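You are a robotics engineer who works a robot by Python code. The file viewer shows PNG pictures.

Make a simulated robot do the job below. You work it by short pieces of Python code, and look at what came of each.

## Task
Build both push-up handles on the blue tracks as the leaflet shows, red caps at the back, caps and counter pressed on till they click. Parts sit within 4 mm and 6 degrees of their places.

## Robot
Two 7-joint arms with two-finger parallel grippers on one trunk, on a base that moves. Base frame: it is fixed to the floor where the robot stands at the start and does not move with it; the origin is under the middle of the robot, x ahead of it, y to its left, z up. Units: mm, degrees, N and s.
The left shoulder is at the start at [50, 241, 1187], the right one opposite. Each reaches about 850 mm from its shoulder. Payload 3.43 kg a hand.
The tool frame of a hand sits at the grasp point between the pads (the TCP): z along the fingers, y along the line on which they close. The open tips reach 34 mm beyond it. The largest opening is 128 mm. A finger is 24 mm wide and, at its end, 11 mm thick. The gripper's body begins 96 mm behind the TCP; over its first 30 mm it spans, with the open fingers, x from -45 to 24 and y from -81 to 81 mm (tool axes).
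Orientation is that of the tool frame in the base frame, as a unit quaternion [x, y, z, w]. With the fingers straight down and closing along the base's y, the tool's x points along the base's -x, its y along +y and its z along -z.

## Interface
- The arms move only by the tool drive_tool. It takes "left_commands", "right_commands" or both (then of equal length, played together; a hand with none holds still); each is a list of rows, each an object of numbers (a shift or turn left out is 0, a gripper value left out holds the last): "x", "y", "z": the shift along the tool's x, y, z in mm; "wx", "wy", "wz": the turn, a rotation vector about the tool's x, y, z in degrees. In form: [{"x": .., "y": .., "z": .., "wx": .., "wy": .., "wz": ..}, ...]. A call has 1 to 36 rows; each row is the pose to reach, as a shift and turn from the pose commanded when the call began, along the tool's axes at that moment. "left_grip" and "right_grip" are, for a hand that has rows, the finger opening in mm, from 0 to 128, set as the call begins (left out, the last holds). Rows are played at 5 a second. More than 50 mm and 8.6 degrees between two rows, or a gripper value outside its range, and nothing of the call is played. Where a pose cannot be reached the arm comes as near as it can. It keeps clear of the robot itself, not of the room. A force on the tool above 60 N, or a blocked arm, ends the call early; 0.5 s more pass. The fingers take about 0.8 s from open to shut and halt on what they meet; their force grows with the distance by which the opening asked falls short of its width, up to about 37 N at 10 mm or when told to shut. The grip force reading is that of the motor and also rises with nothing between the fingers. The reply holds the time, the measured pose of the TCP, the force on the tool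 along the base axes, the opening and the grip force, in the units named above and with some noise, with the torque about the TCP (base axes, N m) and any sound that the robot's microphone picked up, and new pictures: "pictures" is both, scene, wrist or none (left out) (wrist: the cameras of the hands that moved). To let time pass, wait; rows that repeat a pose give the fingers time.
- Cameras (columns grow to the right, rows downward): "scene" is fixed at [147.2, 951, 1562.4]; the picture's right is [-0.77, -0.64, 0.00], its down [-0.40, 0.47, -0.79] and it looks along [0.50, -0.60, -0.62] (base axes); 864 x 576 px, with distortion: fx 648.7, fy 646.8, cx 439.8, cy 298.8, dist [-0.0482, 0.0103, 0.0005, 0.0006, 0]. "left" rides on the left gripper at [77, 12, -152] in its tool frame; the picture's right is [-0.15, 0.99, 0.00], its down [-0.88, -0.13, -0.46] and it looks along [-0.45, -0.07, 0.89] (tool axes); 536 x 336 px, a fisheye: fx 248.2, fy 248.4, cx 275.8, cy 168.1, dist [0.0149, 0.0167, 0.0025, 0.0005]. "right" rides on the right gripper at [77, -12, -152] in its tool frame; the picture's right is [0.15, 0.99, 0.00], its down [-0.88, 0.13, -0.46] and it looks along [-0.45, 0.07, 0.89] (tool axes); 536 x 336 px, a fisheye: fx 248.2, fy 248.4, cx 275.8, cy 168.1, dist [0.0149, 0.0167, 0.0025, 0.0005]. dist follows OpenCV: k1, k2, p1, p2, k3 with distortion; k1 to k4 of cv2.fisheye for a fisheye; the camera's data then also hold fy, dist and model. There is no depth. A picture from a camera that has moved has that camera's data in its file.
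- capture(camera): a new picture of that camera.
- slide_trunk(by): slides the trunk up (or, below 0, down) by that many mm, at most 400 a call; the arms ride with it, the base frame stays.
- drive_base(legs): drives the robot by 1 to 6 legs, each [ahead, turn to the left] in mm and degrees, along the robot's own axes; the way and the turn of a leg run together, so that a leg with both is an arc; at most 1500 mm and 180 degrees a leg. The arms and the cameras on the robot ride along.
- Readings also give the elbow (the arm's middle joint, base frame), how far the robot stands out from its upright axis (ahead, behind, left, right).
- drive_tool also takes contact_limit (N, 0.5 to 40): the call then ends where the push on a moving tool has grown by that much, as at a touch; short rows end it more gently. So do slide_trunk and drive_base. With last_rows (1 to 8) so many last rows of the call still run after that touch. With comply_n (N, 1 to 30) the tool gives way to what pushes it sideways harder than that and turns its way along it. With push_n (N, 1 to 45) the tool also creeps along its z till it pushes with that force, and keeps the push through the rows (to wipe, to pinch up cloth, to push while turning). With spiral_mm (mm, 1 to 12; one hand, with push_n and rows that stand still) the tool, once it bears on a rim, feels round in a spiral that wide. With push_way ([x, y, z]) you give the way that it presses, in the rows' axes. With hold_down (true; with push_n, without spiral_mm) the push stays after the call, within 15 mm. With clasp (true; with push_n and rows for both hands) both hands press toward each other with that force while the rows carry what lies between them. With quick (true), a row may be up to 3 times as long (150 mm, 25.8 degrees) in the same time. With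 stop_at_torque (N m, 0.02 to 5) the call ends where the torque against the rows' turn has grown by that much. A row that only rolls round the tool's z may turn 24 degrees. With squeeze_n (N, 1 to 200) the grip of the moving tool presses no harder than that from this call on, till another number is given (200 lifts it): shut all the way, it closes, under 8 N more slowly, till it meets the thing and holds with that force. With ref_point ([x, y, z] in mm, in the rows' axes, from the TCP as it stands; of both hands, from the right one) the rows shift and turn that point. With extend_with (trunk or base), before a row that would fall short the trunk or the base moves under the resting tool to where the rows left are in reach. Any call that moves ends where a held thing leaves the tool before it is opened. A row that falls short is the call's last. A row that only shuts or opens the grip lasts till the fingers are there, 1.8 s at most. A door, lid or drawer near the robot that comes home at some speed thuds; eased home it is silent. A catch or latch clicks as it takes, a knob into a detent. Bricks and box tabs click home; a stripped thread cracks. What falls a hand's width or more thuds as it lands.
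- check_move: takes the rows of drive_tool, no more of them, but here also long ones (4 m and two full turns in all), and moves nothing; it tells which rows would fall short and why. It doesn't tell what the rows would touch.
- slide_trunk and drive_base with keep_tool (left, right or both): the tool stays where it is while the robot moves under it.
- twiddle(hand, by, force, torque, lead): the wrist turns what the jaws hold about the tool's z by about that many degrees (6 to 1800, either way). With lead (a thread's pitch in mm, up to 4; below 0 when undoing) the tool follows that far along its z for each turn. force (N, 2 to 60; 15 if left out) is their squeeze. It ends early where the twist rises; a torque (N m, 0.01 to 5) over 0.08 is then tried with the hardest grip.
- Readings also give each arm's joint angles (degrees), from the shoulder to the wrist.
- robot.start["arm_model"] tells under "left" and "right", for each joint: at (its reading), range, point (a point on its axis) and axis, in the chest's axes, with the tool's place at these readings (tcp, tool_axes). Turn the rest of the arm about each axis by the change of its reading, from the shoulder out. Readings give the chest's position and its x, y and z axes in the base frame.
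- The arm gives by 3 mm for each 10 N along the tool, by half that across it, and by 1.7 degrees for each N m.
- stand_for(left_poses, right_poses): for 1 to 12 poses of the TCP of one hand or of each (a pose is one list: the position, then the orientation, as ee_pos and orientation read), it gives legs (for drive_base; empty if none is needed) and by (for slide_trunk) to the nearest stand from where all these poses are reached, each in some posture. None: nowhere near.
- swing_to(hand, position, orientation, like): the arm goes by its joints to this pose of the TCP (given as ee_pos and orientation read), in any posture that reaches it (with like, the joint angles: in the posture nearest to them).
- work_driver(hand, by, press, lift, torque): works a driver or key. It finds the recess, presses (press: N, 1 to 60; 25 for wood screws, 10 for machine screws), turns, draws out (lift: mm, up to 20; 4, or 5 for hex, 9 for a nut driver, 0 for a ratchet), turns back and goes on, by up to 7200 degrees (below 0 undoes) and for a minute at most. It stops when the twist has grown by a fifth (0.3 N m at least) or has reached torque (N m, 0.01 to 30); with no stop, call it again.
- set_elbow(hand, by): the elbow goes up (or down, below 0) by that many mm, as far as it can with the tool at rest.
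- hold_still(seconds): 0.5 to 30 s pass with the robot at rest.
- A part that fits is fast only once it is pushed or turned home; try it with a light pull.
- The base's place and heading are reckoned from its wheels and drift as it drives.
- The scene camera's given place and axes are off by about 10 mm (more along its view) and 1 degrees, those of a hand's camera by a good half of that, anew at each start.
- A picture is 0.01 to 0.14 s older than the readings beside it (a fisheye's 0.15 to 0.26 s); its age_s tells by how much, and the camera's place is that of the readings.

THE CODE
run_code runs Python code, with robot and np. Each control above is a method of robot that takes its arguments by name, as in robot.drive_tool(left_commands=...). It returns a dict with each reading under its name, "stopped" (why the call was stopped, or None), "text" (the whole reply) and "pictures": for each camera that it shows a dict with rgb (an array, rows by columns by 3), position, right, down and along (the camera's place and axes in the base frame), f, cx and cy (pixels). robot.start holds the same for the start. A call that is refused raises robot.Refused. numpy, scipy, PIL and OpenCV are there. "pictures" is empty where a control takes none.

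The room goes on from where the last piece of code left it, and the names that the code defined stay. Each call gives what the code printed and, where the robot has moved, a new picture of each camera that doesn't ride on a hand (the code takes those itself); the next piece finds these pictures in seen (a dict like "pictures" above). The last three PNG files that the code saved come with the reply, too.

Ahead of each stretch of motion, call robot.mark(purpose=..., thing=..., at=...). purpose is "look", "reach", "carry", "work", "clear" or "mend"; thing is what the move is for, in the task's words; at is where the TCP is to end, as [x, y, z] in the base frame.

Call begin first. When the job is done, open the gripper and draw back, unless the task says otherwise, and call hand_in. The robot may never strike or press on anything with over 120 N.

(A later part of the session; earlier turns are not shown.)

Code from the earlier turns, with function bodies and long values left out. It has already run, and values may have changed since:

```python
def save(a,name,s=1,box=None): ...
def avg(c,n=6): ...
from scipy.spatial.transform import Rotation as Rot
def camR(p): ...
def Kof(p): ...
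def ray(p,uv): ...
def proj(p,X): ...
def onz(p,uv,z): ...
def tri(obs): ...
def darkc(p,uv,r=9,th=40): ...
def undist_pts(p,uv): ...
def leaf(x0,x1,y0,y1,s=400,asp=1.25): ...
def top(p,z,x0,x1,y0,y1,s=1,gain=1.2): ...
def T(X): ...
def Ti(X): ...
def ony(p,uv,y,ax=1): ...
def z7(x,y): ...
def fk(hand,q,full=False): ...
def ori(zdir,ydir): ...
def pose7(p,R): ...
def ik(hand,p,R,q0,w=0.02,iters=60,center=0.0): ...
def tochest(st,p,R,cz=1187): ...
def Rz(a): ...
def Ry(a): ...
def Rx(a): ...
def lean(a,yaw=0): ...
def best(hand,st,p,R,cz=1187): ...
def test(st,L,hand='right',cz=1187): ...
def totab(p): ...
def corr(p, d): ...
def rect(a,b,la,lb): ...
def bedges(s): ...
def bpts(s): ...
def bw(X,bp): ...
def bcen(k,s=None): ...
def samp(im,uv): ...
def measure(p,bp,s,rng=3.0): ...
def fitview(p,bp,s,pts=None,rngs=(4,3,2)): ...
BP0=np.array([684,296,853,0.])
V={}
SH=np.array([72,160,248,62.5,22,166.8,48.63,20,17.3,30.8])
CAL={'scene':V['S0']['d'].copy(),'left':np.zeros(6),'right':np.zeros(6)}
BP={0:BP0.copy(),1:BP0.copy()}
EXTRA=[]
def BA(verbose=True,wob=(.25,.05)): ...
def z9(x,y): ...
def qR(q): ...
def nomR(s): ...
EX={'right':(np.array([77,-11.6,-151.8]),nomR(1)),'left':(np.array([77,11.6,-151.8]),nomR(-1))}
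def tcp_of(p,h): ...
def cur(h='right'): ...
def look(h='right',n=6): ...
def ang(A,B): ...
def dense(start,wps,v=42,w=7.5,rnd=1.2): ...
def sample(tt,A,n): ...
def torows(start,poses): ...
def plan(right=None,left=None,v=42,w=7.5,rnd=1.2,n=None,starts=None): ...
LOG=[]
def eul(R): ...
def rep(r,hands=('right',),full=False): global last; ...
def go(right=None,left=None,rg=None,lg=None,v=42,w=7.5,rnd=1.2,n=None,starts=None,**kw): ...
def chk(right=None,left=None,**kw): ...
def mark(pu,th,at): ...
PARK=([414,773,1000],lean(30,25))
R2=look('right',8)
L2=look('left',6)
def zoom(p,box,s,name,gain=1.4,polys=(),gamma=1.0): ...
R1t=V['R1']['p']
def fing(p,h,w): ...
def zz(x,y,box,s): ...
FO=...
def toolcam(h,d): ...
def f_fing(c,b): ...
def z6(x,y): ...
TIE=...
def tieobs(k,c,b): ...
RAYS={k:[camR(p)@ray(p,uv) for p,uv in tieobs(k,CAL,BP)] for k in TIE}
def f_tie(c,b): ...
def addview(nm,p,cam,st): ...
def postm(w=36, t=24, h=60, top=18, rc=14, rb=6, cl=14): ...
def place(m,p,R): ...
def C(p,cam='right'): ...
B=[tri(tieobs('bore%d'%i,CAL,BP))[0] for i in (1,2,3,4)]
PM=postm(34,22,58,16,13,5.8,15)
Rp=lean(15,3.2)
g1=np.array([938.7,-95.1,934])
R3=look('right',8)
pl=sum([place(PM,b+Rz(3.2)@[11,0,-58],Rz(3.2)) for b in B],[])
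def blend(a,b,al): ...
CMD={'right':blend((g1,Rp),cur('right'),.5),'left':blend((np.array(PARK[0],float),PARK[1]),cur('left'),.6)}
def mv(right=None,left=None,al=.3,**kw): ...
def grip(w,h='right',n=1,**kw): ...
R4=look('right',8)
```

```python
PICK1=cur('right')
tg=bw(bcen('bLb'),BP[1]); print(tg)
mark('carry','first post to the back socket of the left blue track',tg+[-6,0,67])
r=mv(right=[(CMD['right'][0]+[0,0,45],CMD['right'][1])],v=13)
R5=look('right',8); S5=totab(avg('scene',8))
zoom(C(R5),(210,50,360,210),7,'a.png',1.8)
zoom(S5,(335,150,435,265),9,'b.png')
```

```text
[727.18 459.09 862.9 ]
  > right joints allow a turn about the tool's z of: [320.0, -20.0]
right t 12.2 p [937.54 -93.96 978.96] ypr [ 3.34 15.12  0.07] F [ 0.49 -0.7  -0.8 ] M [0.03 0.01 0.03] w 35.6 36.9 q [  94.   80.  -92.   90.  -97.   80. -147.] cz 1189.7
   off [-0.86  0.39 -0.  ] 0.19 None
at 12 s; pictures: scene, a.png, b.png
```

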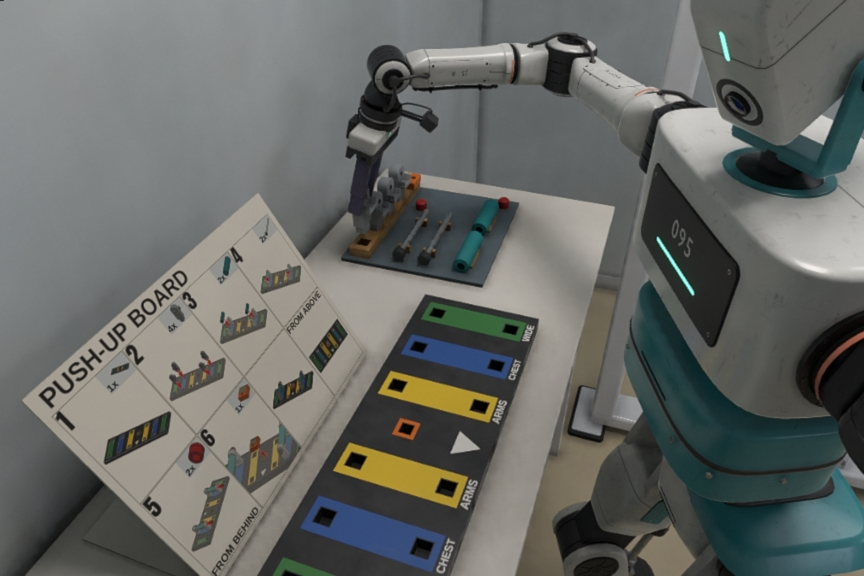

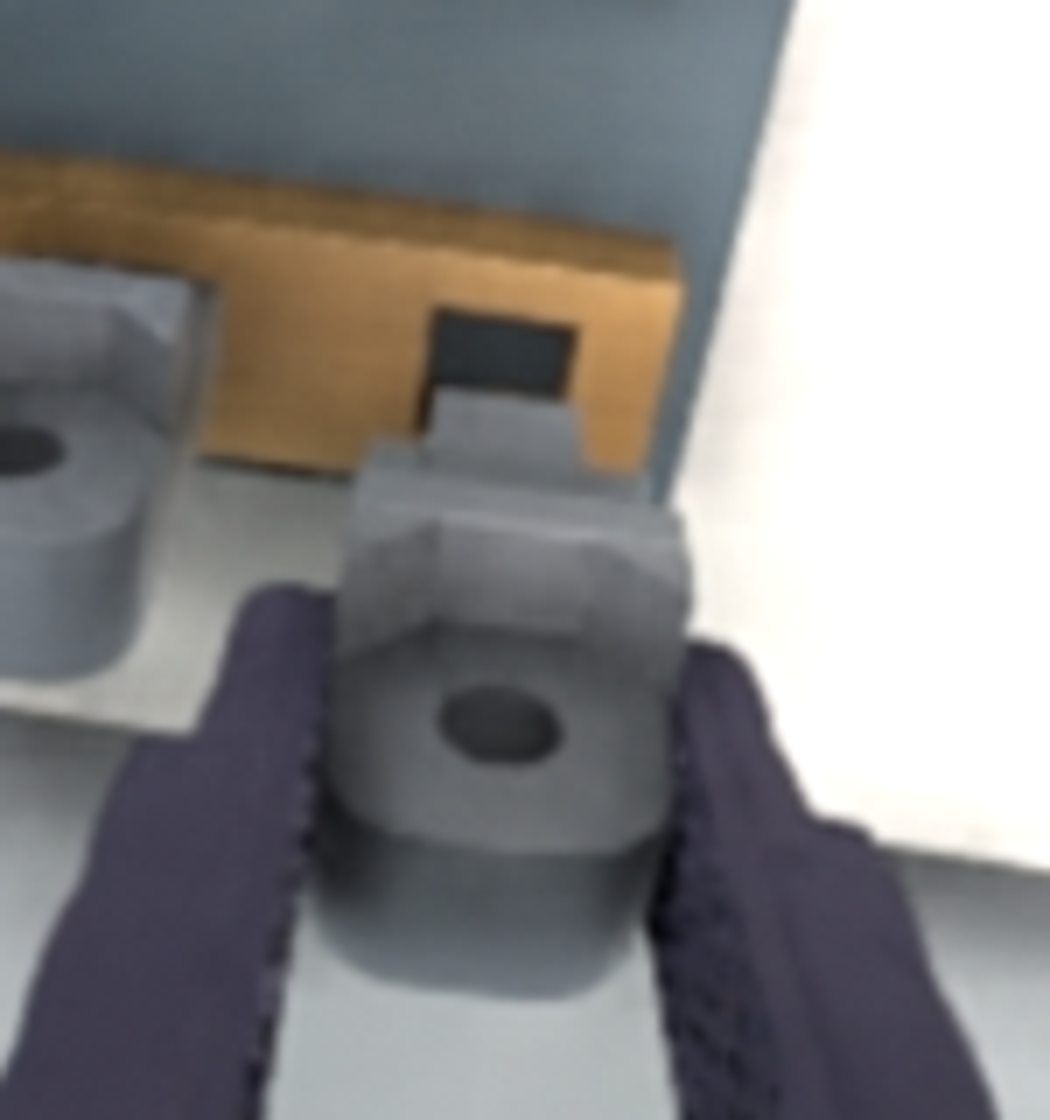

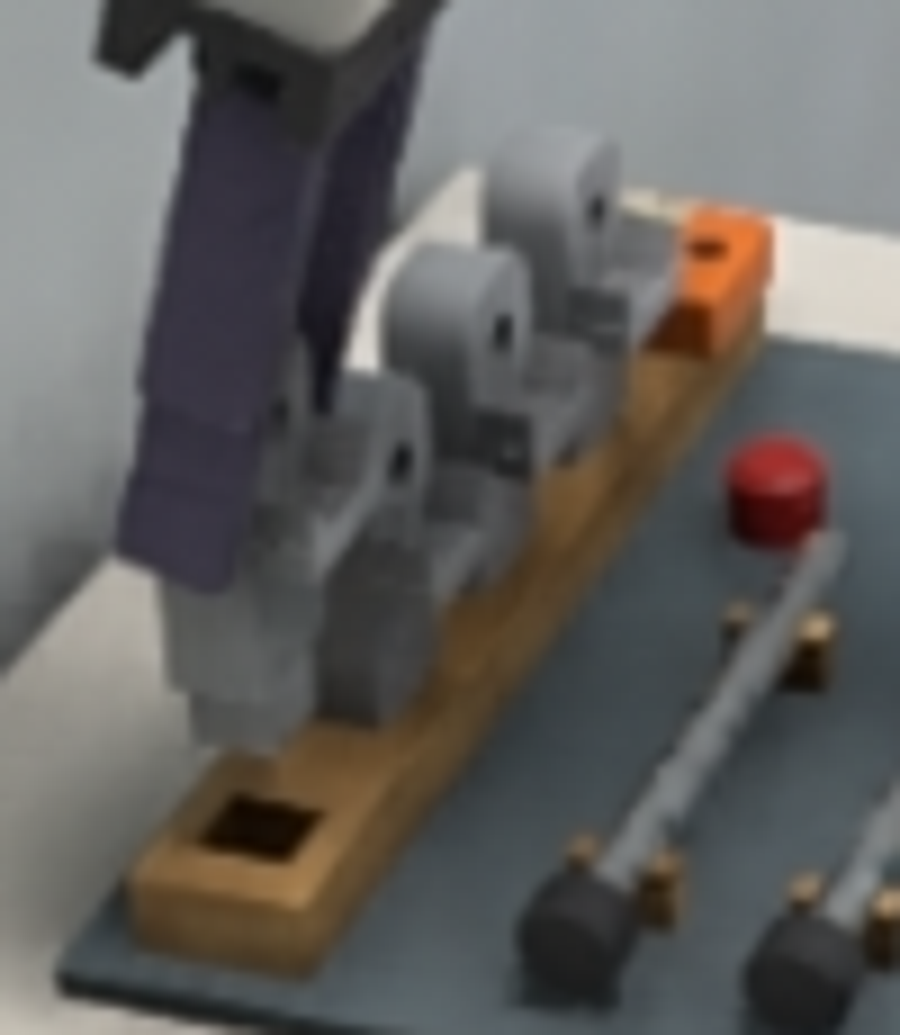

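```python
def SC(p,st=1):
    s=corr(p,CAL['scene']); Rb=Rz(BP[st][3]-BP[0][3]); s['position']=Rb@(s['position']-BP[0][:3])+BP[st][:3]
    for a in ['right','down','along']: s[a]=Rb@s[a]
    return s
print(tri([(C(R5),zz(432,308,(210,50),7)),(SC(S5),zz(325,808,(335,150),9))]))
print(tri([(C(R5),zz(580,325,(210,50),7)),(SC(S5),zz(285,865,(335,150),9))]))
print(tri([(C(R5),zz(683,283,(210,50),7)),(SC(S5),zz(305,905,(335,150),9))]))
print(onz(C(R5),[zz(432,308,(210,50),7),zz(580,325,(210,50),7)],867))
Rt=lean(15.2,BP[1][3]); hv=tg+[-6,0,67+30]
wp=[([790,50,1000],Rt),([725,400,985],Rt),(hv,Rt)]
chk(right=wp)
r=mv(right=wp)
R6=look('right',8); S6=totab(avg('scene',8))
zoom(C(R6),(0,0,536,336),2.5,'a.png',1.3,[bw(e,BP[1]) for e in bedges(SH)])
zoom(SC(S6),(260,380,420,560),6,'b.png')
```

```text
(array([ 936.17, -106.74,  865.36]), [array([ 0. , -0.2]), array([-0.1, -0. ])])
(array([934.52, -84.38, 864.91]), [array([-0. ,  0.1]), array([0.1, 0. ])])
(array([923.61, -71.31, 865.7 ]), [array([ 0., -0.]), array([-0., -0.])])
[[ 935.61 -106.76  867.  ]
 [ 933.43  -84.67  867.  ]]
rows [17] every row is in reach
  > right joints allow a turn about the tool's z of: [260.0, -80.0]
right t 16.2 p [722.2  459.69 961.56] ypr [ 1.5  14.95  0.23] F [ 0.73  0.27 -1.3 ] M [-0.03  0.01  0.  ] w 35.6 37.1 q [  93.   -5.  -94.   67. -100.   89.  -84.] cz 1186.4
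   off [1.02 0.6  1.65] 0.33 None
at 16 s; pictures: scene, a.png, b.png
```

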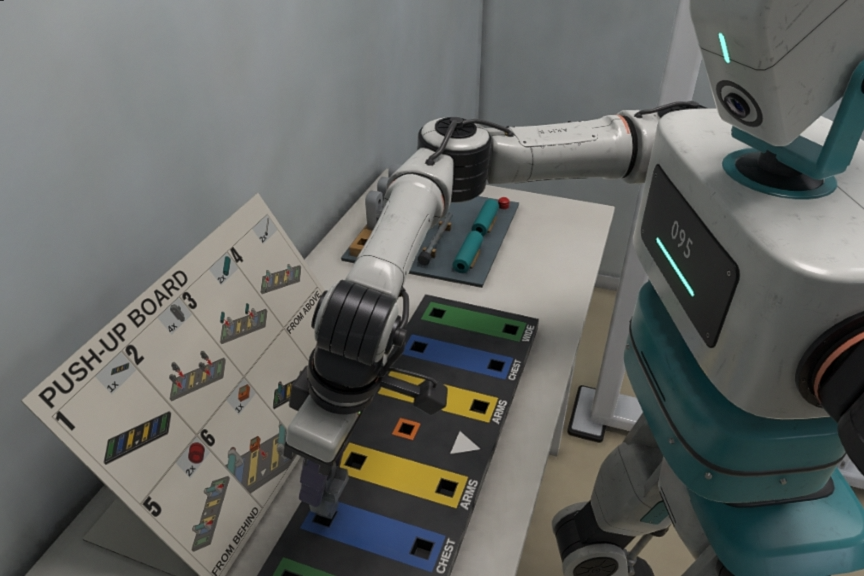

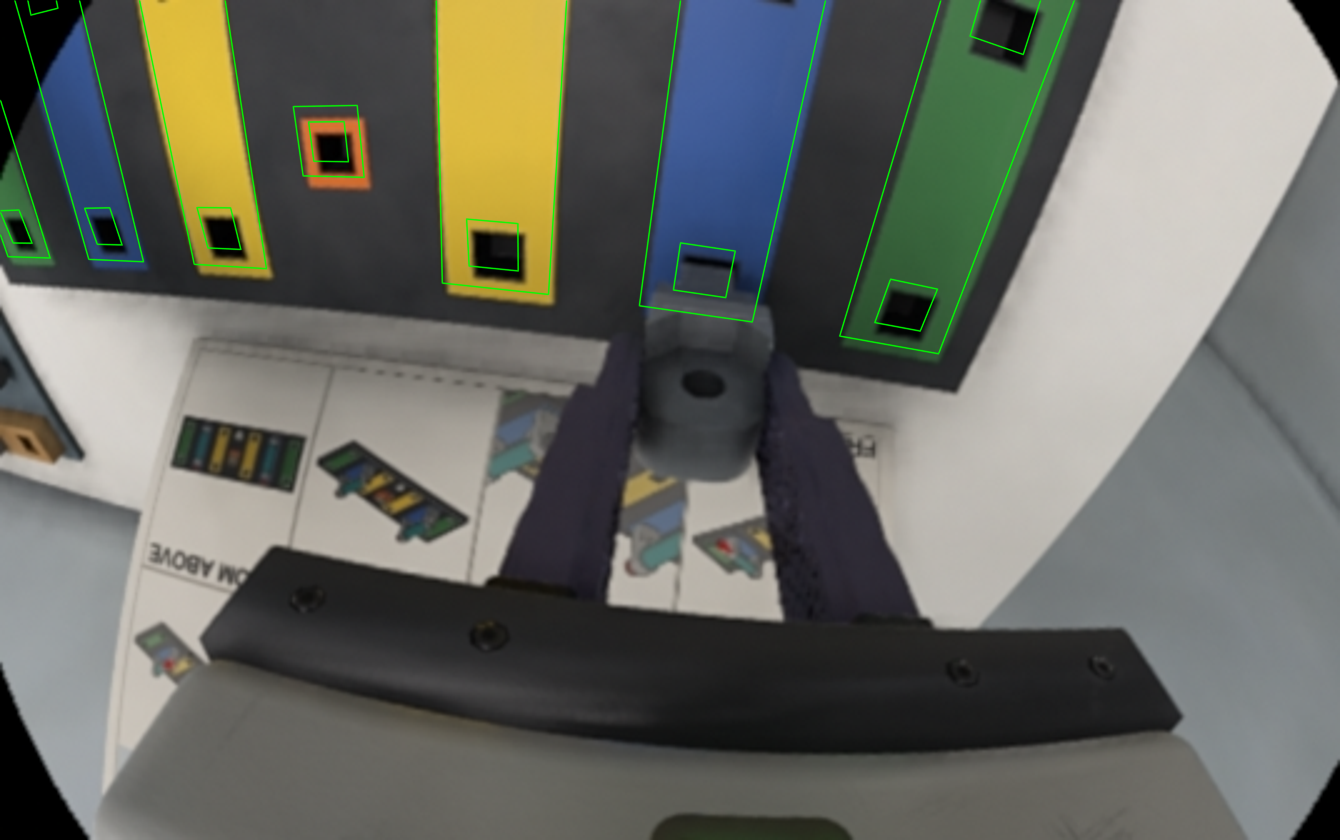

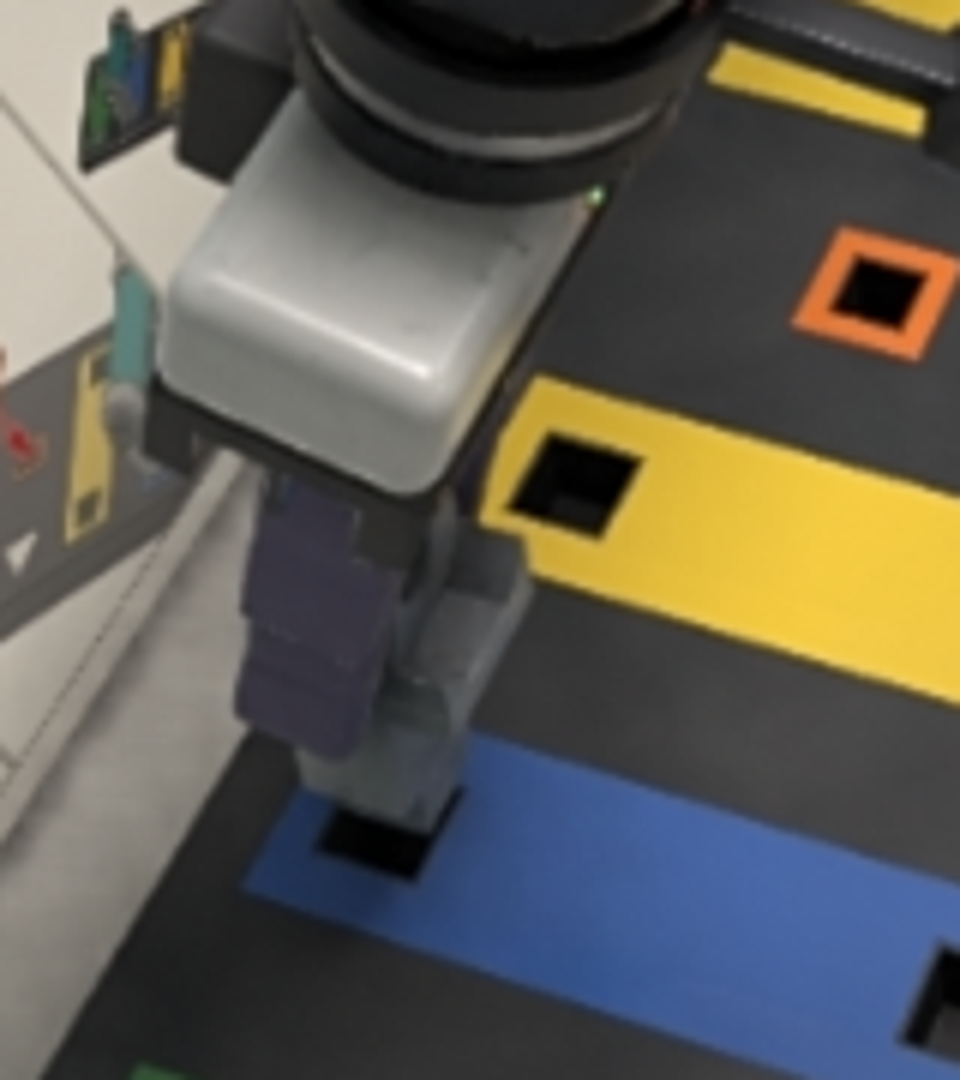

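```python
def local(p,cam='right',pts=None,bp=None,verbose=True):
    # the board's pose (origin, axes) in the arm's own reckoning, from one view
    bp=BP[1] if bp is None else bp
    pc=C(p,cam); d,m,e=fitview(pc,bp,SH,pts,rngs=(8,6,4,3,2)); pf=corr(pc,d)
    Rr=camR(pc).T@camR(pf); o=pc['position']+Rr@(bp[:3]-pf['position']); Rb=Rr@Rz(bp[3])
    if verbose: print('local board',o,Rot.from_matrix(Rb).as_euler('ZYX',degrees=True),len(m[0]),'%.2f'%e)
    return o,Rb,m
o,Rb,m6=local(R6); print('socket',o+Rb@bcen('bLb'))
local(R1t); local(V['L1']['p'],'left'); local(L2,'left')
P6=tcp_of(R6,'right'); P5=tcp_of(R5,'right')
# post in the tool frame
foot=np.array([945.3,-94.7,866.5]); Rpost=Rz(3.2)
inh=(PICK1[1].T@(foot-PICK1[0]),PICK1[1].T@Rpost); print(inh[0])
def box(lx,ly,z0,z1,cx=0):
    a=rect(cx,0,lx,ly); a=np.r_[a,a[:1]]; return [a+[0,0,z0],a+[0,0,z1]]+[np.array([q+[0,0,z0],q+[0,0,z1]]) for q in a[:4]]
PM=postm(35,22,58,16,13,6,15)+box(20.5,20.5,-18,0)
def held(P_,inh): return P_[0]+P_[1]@inh[0],P_[1]@inh[1]
print('foot now',held(P6,inh)[0])
pl=place(PM,*held(P6,inh))+place(bedges(SH),o,Rb)
a=zoom(C(R6),(235,80,335,200),8,None,1.9,pl); b=zoom(C(R6),(235,80,335,200),8,None,1.9)
save(np.hstack([a,b]),'a.png')
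def SL(p,o,Rb):
    # scene camera put into the local reckoning by way of the board
    s=corr(p,V['S0']['d']); s['position']=Rb@(s['position']-BP0[:3])+o
    for a in ['right','down','along']: s[a]=Rb@s[a]
    return s
a=zoom(SL(S6,o,Rb),(290,450,370,540),10,None,1.9,pl); b=zoom(SL(S6,o,Rb),(290,450,370,540),10,None,1.9)
save(np.hstack([a,b]),'b.png')
for h,p,R,pm,Rm in LOG: print(h,R.T@(pm-p),np.degrees(Rot.from_matrix(R.T@Rm).as_rotvec()))
```

```text
local board [674.49 300.21 862.61] [ 1.55 -0.08 -0.06] 151 0.08
socket [732.63 461.84 862.53]
local board [668.6  297.69 863.09] [ 1.58 -0.17  0.04] 239 0.09
local board [669.82 296.71 863.73] [ 1.52 -0.15  0.02] 192 0.08
local board [659.63 300.33 864.28] [0.84 0.93 0.1 ] 41 0.06
[11.08 -1.46 67.91]
foot now [729.04 458.68 893.08]
right [ 0.27 -0.72 -0.59] [-0.13 -0.02  0.08]
left [-0.33 -0.12  0.49] [-0.09  0.01 -0.03]
right [ 0.06 -1.04 -2.06] [-0.12 -0.07 -0.03]
right [ 0.21 -0.82 -1.39] [0.16 0.14 0.07]
right [-0.29 -0.14 -0.58] [-0.09 -0.16  0.29]
right [ 0.06 -0.81 -0.27] [ 0.06  0.08 -0.01]
at 16 s; pictures: a.png, b.png
```

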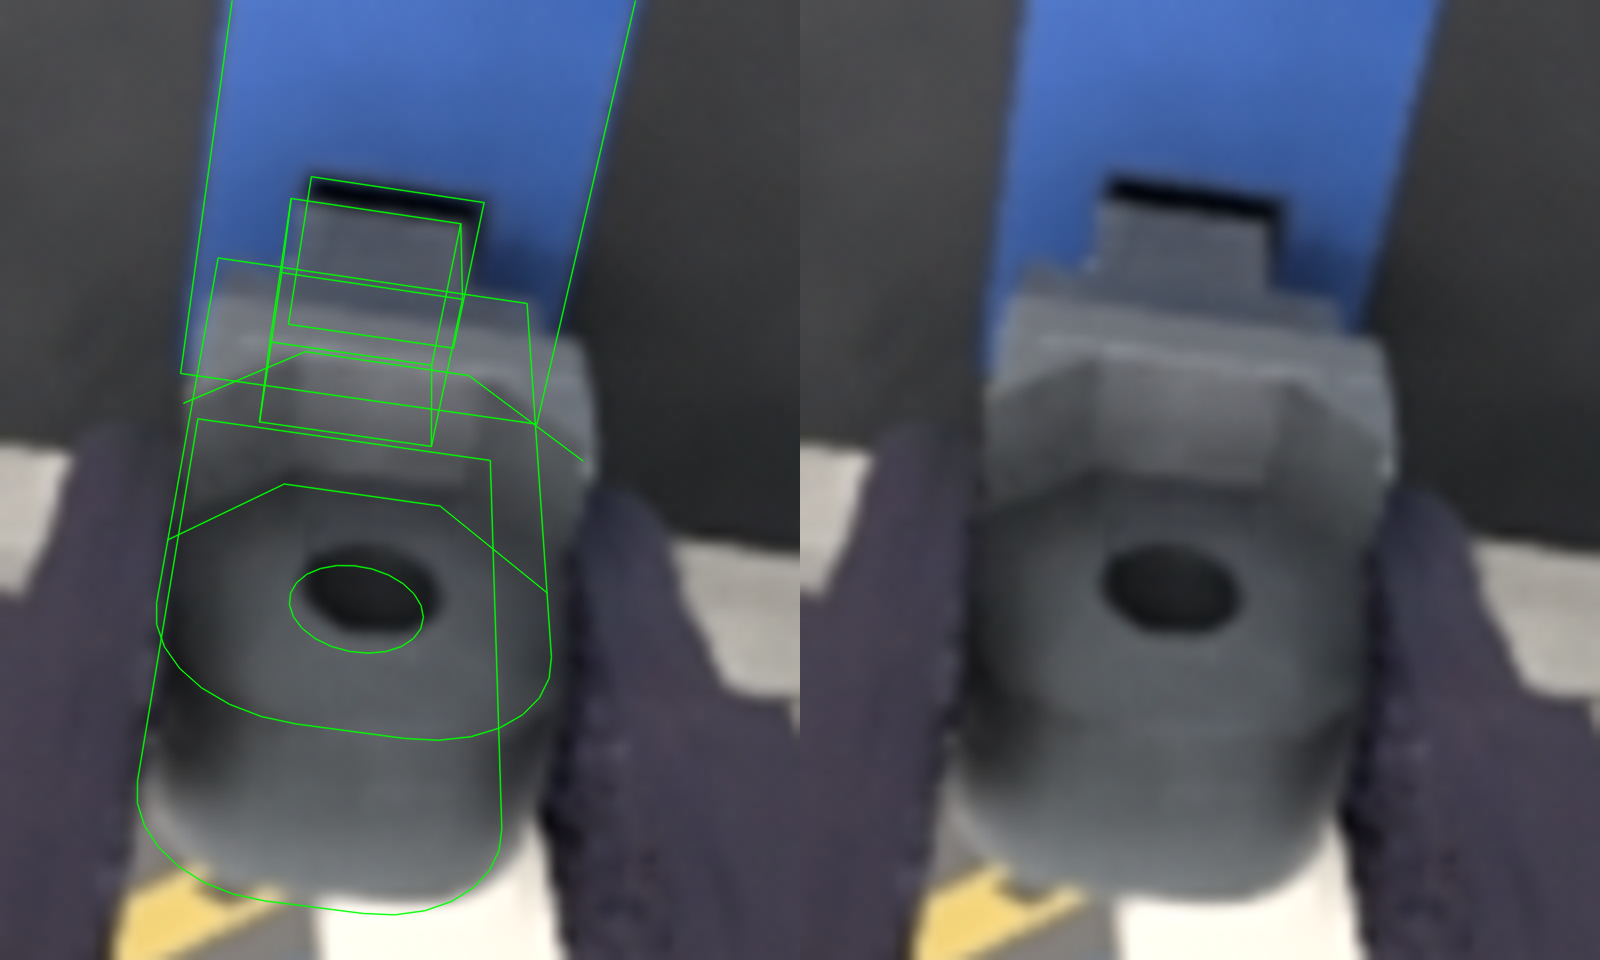

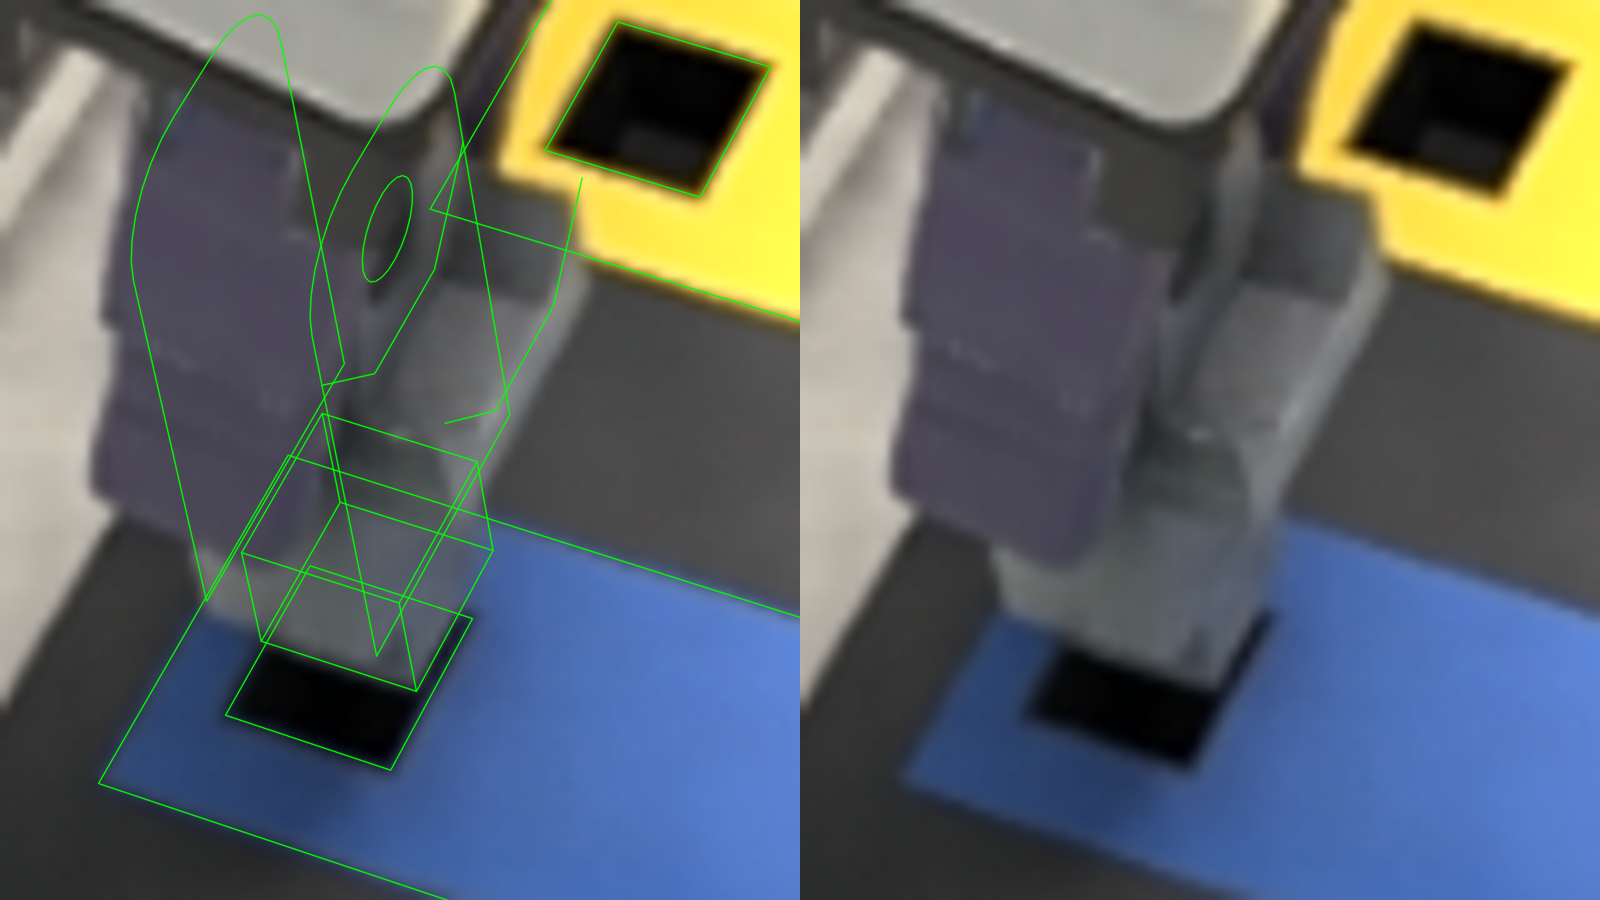

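```python
inh=(inh[0]+[0,.85,0],inh[1])
sock=o+Rb@bcen('bLb'); dl=sock-held(P6,inh)[0]; print(dl)
Rt=CMD['right'][1]; pt=P6[0]+dl
r=mv(right=[(pt+[0,0,24],Rt),(pt+[0,0,-2],Rt)],v=4,rnd=.5,contact_limit=7)
R7=look('right',6); S7=totab(avg('scene',6))
o,Rb,_=local(R7); P7=tcp_of(R7,'right'); print('foot-socket',held(P7,inh)[0]-(o+Rb@bcen('bLb')))
pl=place(PM,*held(P7,inh))
save(np.hstack([zoom(C(R7),(235,80,335,200),7.5,None,1.9),zoom(SL(S7,o,Rb),(290,450,370,540),10,None,1.9)]),'a.png')
```

```text
[  3.61   2.31 -30.56]
  > right joints allow a turn about the tool's z of: [270.0, -80.0]
right t 18.4 p [727.31 461.68 931.63] ypr [ 1.62 15.03 -0.17] F [ 0.49 -2.82  2.  ] M [-0.14 -0.   -0.05] w 35.6 36.9 q [  90.   -6.  -96.   65. -102.   86.  -84.] cz 1186.4
   off [ 1.5  -0.32  2.63] 0.25 None
local board [675.41 299.51 863.89] [ 1.49 -0.12 -0.52] 132 0.08
foot-socket [ 0.5  -0.    0.61]
at 18 s; pictures: scene, a.png
```

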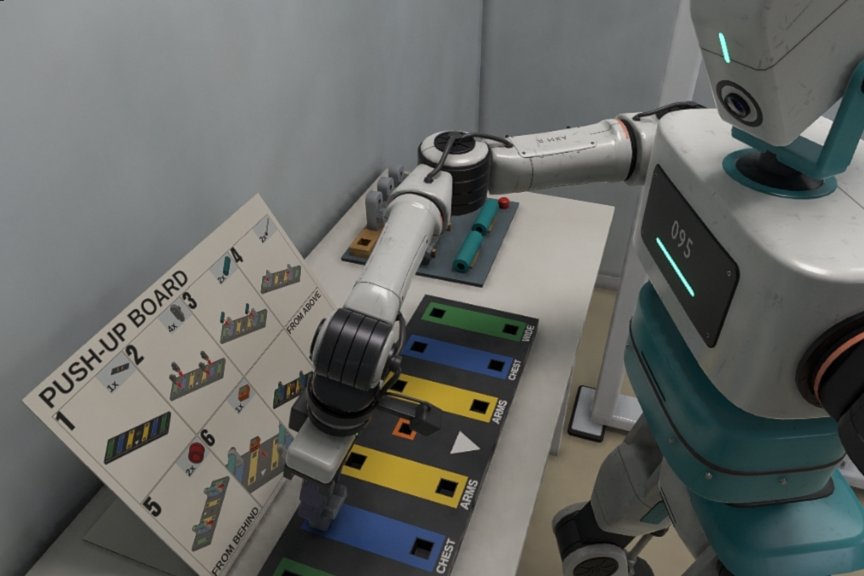

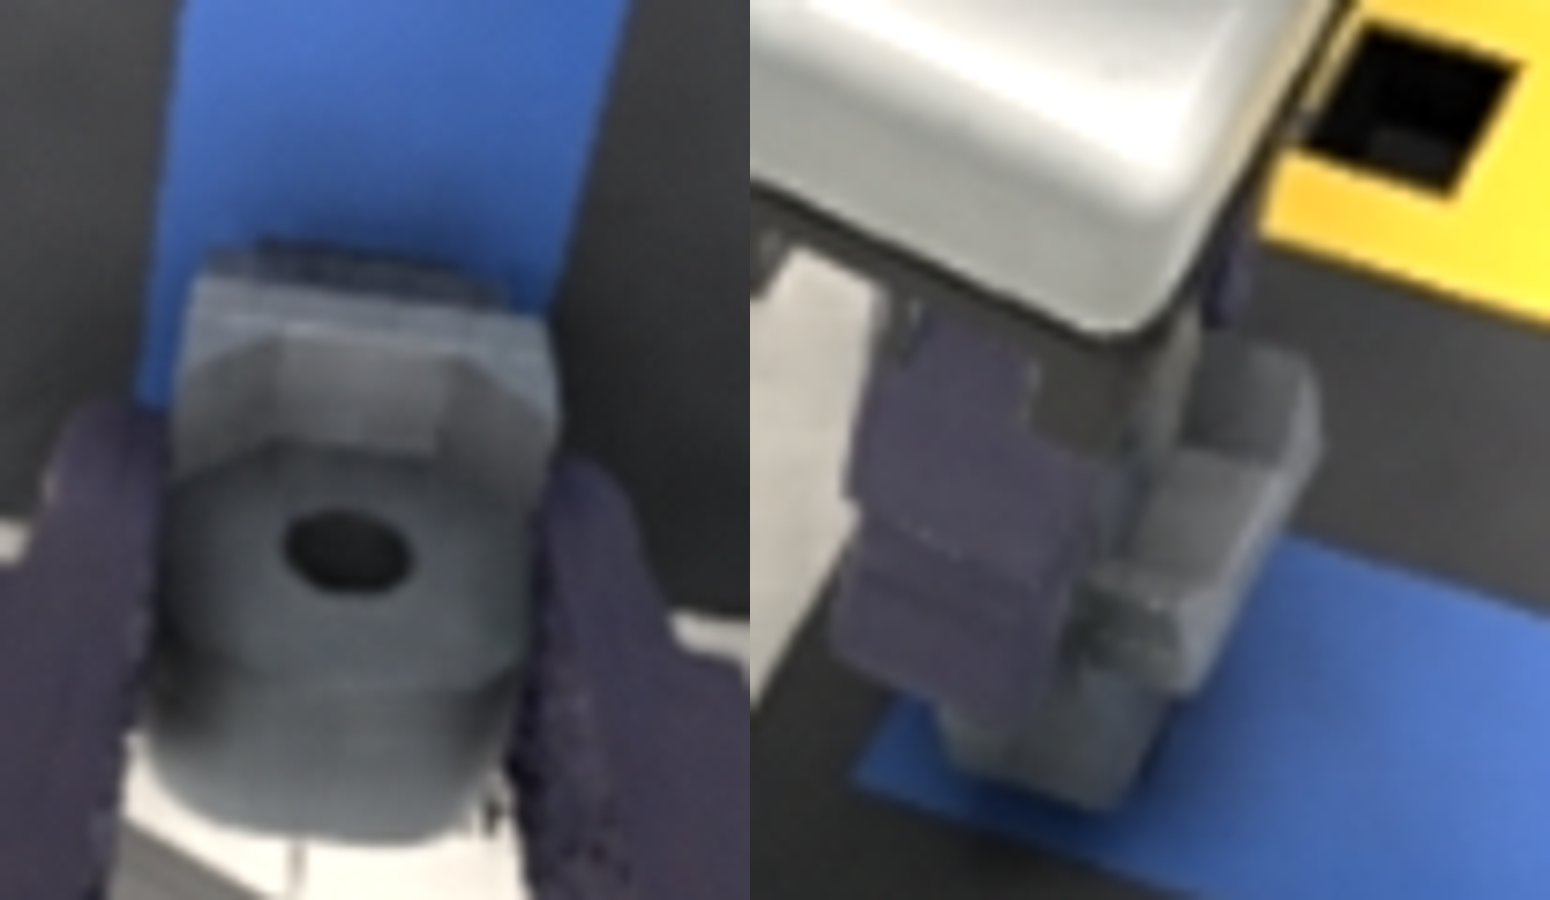

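```python
mark('work','first post, pressed into its socket',pt)
r=mv(right=[(CMD['right'][0]+[0,-.3,-6],CMD['right'][1])],v=2.5,contact_limit=12,al=0)
R7=look('right',6); o,Rb,_=local(R7); P7=tcp_of(R7,'right'); print('foot-socket',held(P7,inh)[0]-(o+Rb@bcen('bLb')))
zoom(C(R7),(235,80,335,200),7.5,'a.png',1.9)
Rp=lean(15,3.2); g2=np.array([938.7,-94.4,934])+Rz(3.2)@[0,-59.7,0]+[4,2,0]; h2=g2-55*Rp[:,2]
p0=cur()[0]
wp=[(p0+[-8,0,60],Rp),([760,300,1015],Rp),([900,-110,1015],Rp),(h2,Rp)]
chk(right=wp)
```

```text
> right joints allow a turn about the tool's z of: [270.0, -80.0]
right t 19.6 p [726.09 460.51 931.64] ypr [ 1.42 15.28 -0.03] F [-0.57 -1.92 13.3 ] M [-0.24 -0.05 -0.08] w 35.6 36.6 q [  90.   -6.  -96.   65. -102.   86.  -84.] cz 1187.3
   off [-0.17 -1.09  7.86] 0.23 None
local board [674.24 298.51 864.28] [ 1.39 -0.01 -0.32] 136 0.09
foot-socket [ 0.45  0.07 -0.17]
rows [19] every row is in reach
at 20 s; pictures: scene, a.png
```

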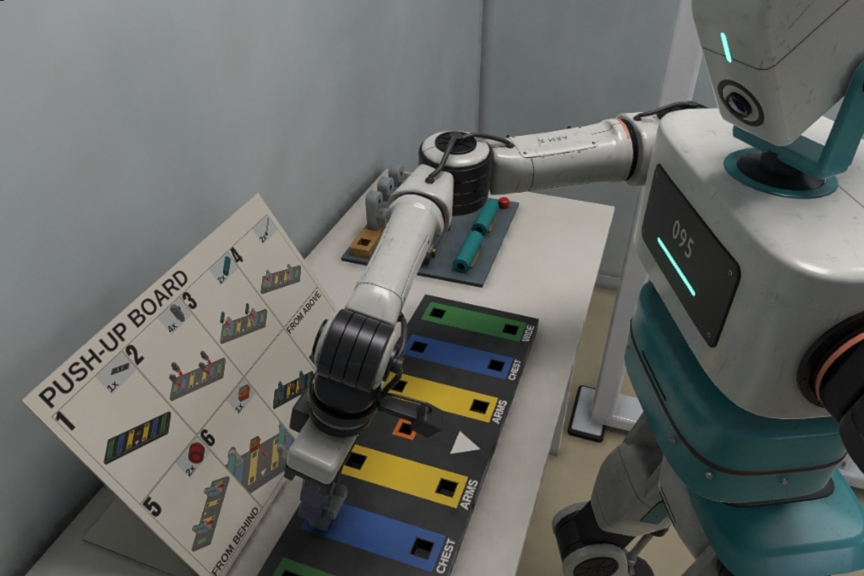

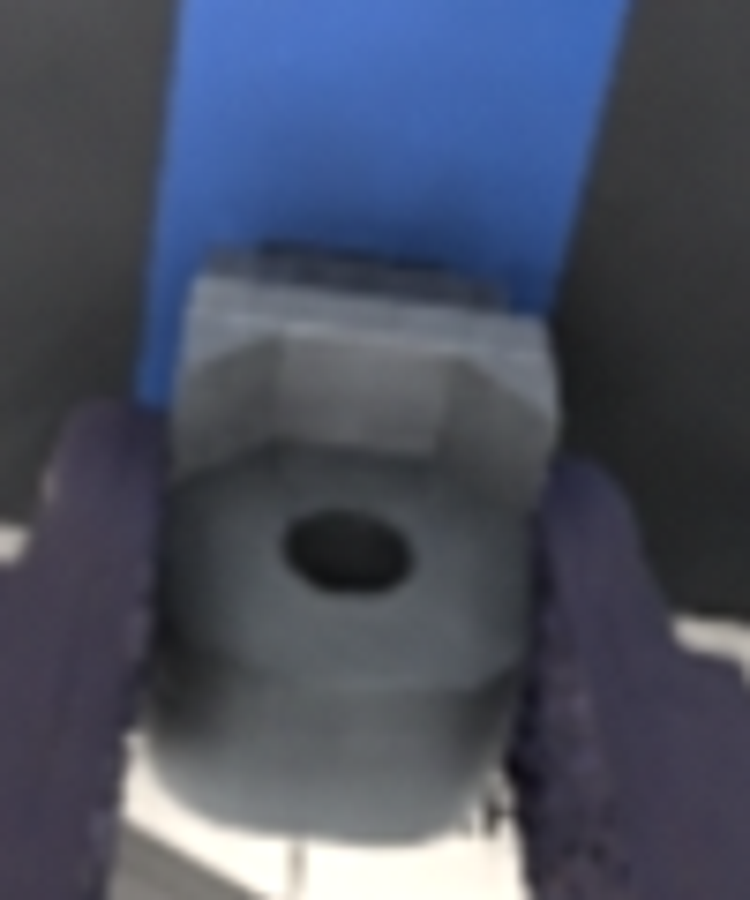

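```python
mark('clear','first post',p0+[-8,0,60])
r=mv(right=[(CMD['right'][0]+[0,0,6],CMD['right'][1])],n=2,rg=50)
mark('reach','second post',g2)
r=mv(right=wp)
R8=look('right',8)
pl=sum([place(PM[:5],b+Rz(3.2)@[11,0,-58],Rz(3.2)) for b in B],[])
zoom(C(R8),(110,40,410,190),5,'a.png',1.6,pl)
```

```text
> right joints allow a turn about the tool's z of: [270.0, -80.0]
right t 20.6 p [726.4  462.07 930.45] ypr [ 1.49 15.27  0.03] F [-0.78  0.49  0.6 ] M [0.04 0.01 0.02] w 49.5 0.2 q [  90.   -6.  -96.   65. -102.   86.  -84.] cz 1186.9
   off [0.14 0.47 0.67] 0.19 None
  > right joints allow a turn about the tool's z of: [320.0, -10.0]
right t 24.9 p [ 930.64 -152.92  985.89] ypr [ 3.   14.98  0.12] F [ 0.5  -0.39  0.4 ] M [0.02 0.03 0.02] w 49.5 0.1 q [  91.   86.  -86.   87.  -96.   81. -156.] cz 1187.0
   off [-1.18 -0.12 -1.23] 0.21 None
at 25 s; pictures: scene, a.png
```

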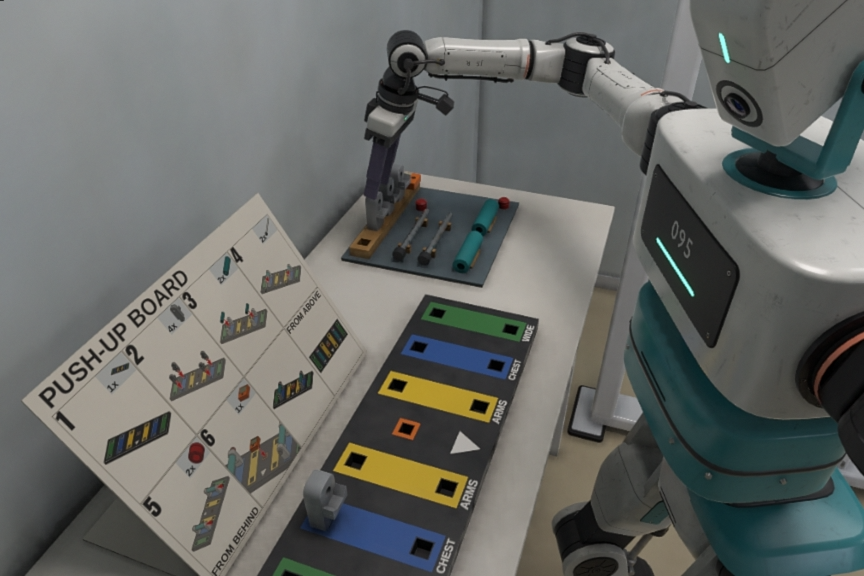

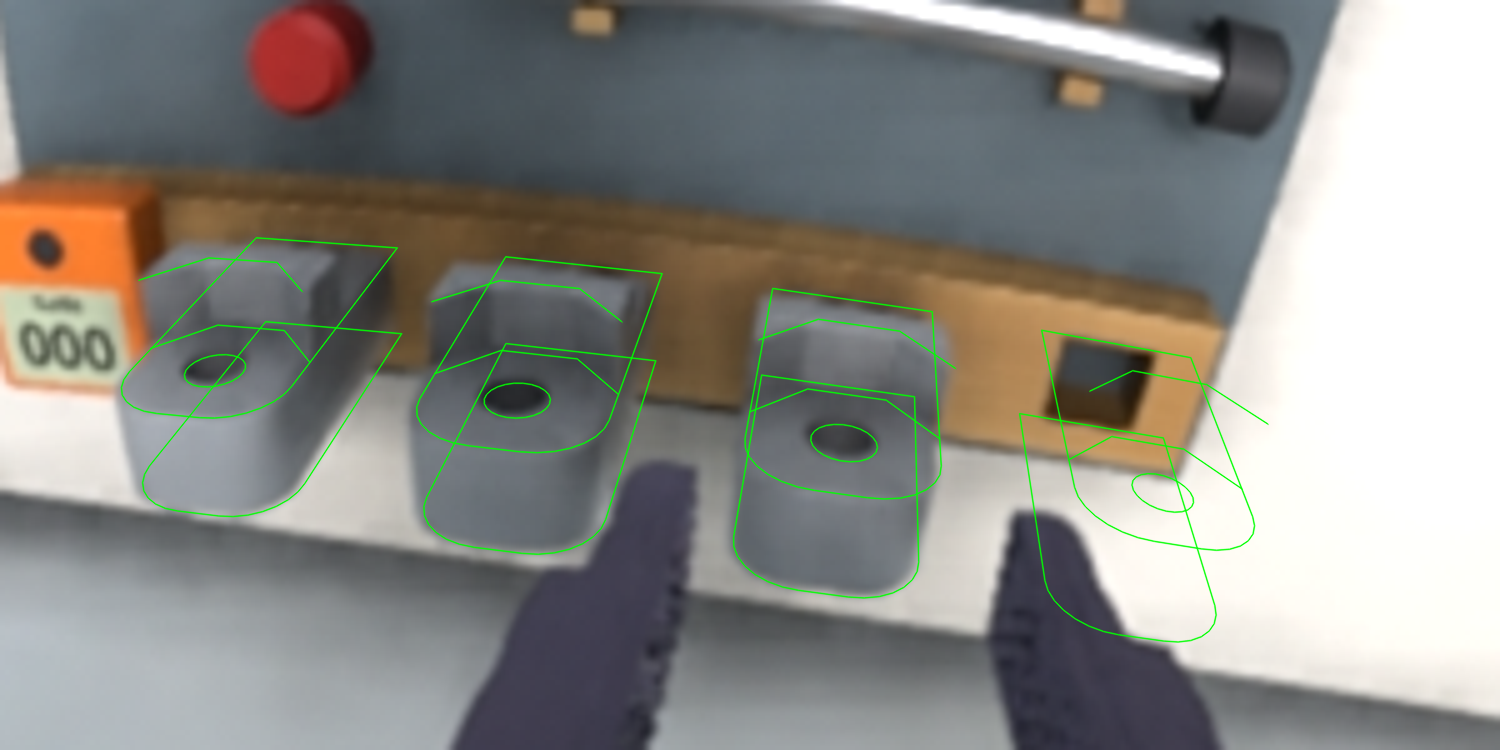

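```python
g2=np.array([941.0,-155.0,934.5])
r=mv(right=[(g2,Rp)],v=22)
r=grip(0)
assert 33<r['right_width']<38
PICK2=cur()
BP[1]=np.array([674.5,299.5,863.2,1.5])
tg=bw(bcen('bRb'),BP[1]); Rt=lean(15.1,1.5); hv=tg-Rt@inh[0]+[0,0,29]
mark('carry','second post to the back socket of the right blue track',tg-Rt@inh[0])
c=CMD['right']
r=mv(right=[(c[0]+[0,0,26],c[1])],v=11)
assert np.linalg.norm(r['right_contact_force'])<5
r=mv(right=[(c[0]+[-8,3,55],c[1]),(hv+[25,-35,22],Rt),(hv,Rt)],v=38)
def postview(k,inh,sbox):
    global Rv,Sv,o,Rb,Pv,dl
    Rv=look('right',8); Sv=totab(avg('scene',8)); o,Rb,_=local(Rv); Pv=tcp_of(Rv,'right')
    f,Rf=held(Pv,inh); dl=o+Rb@bcen(k)-f; print('to go',dl,'post vs board',Rot.from_matrix(Rb.T@Rf).as_euler('ZYX',degrees=True))
    pl=place(PM,f,Rf)+place(bedges(SH),o,Rb)
    save(np.hstack([zoom(C(Rv),(235,80,335,200),8,None,1.9,pl),zoom(C(Rv),(235,80,335,200),8,None,1.9)]),'a.png')
    save(np.hstack([zoom(SL(Sv,o,Rb),sbox,10,None,1.9,pl),zoom(SL(Sv,o,Rb),sbox,10,None,1.9)]),'b.png')
postview('bRb',inh,(380,280,460,370))
```

```text
> right joints allow a turn about the tool's z of: [320.0, -10.0]
right t 26.3 p [ 940.54 -155.2   933.9 ] ypr [ 2.97 14.89  0.08] F [0.61 0.53 0.7 ] M [-0.03 -0.02  0.  ] w 49.5 0.0 q [  85.   84.  -89.   84.  -96.   72. -156.] cz 1187.0
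   off [-0.46 -0.2  -0.6 ] 0.25 None
  > right joints allow a turn about the tool's z of: [320.0, -10.0]
right t 27.4 p [ 940.21 -155.33  934.05] ypr [ 2.96 14.92  0.02] F [ 0.08 -0.67  0.4 ] M [-0.07  0.02  0.  ] w 35.8 36.9 q [  85.   84.  -89.   85.  -96.   72. -156.] cz 1187.0
  > right joints allow a turn about the tool's z of: [320.0, -10.0]
right t 28.5 p [ 940.02 -154.89  960.22] ypr [ 2.99 15.    0.08] F [ 0.08 -0.98 -1.  ] M [-0.01  0.    0.01] w 35.8 36.8 q [  87.   84.  -86.   85.  -96.   77. -156.] cz 1187.0
   off [-0.84  0.18 -0.1 ] 0.14 None
  > right joints allow a turn about the tool's z of: [260.0, -90.0]
right t 31.4 p [733.6  140.21 960.79] ypr [ 1.65 15.03  0.16] F [ 0.16  0.16 -1.3 ] M [0.   0.   0.01] w 35.8 36.9 q [  88.   57.  -87.  130. -105.   93.  -83.] cz 1188.1
   off [-0.57 -1.41  0.14] 0.26 None
local board [671.14 299.2  863.39] [ 1.6   0.07 -0.1 ] 155 0.10
to go [ -2.42   1.02 -28.73] post vs board [0.12 0.26 0.22]
at 31 s; pictures: scene, a.png, b.png
```

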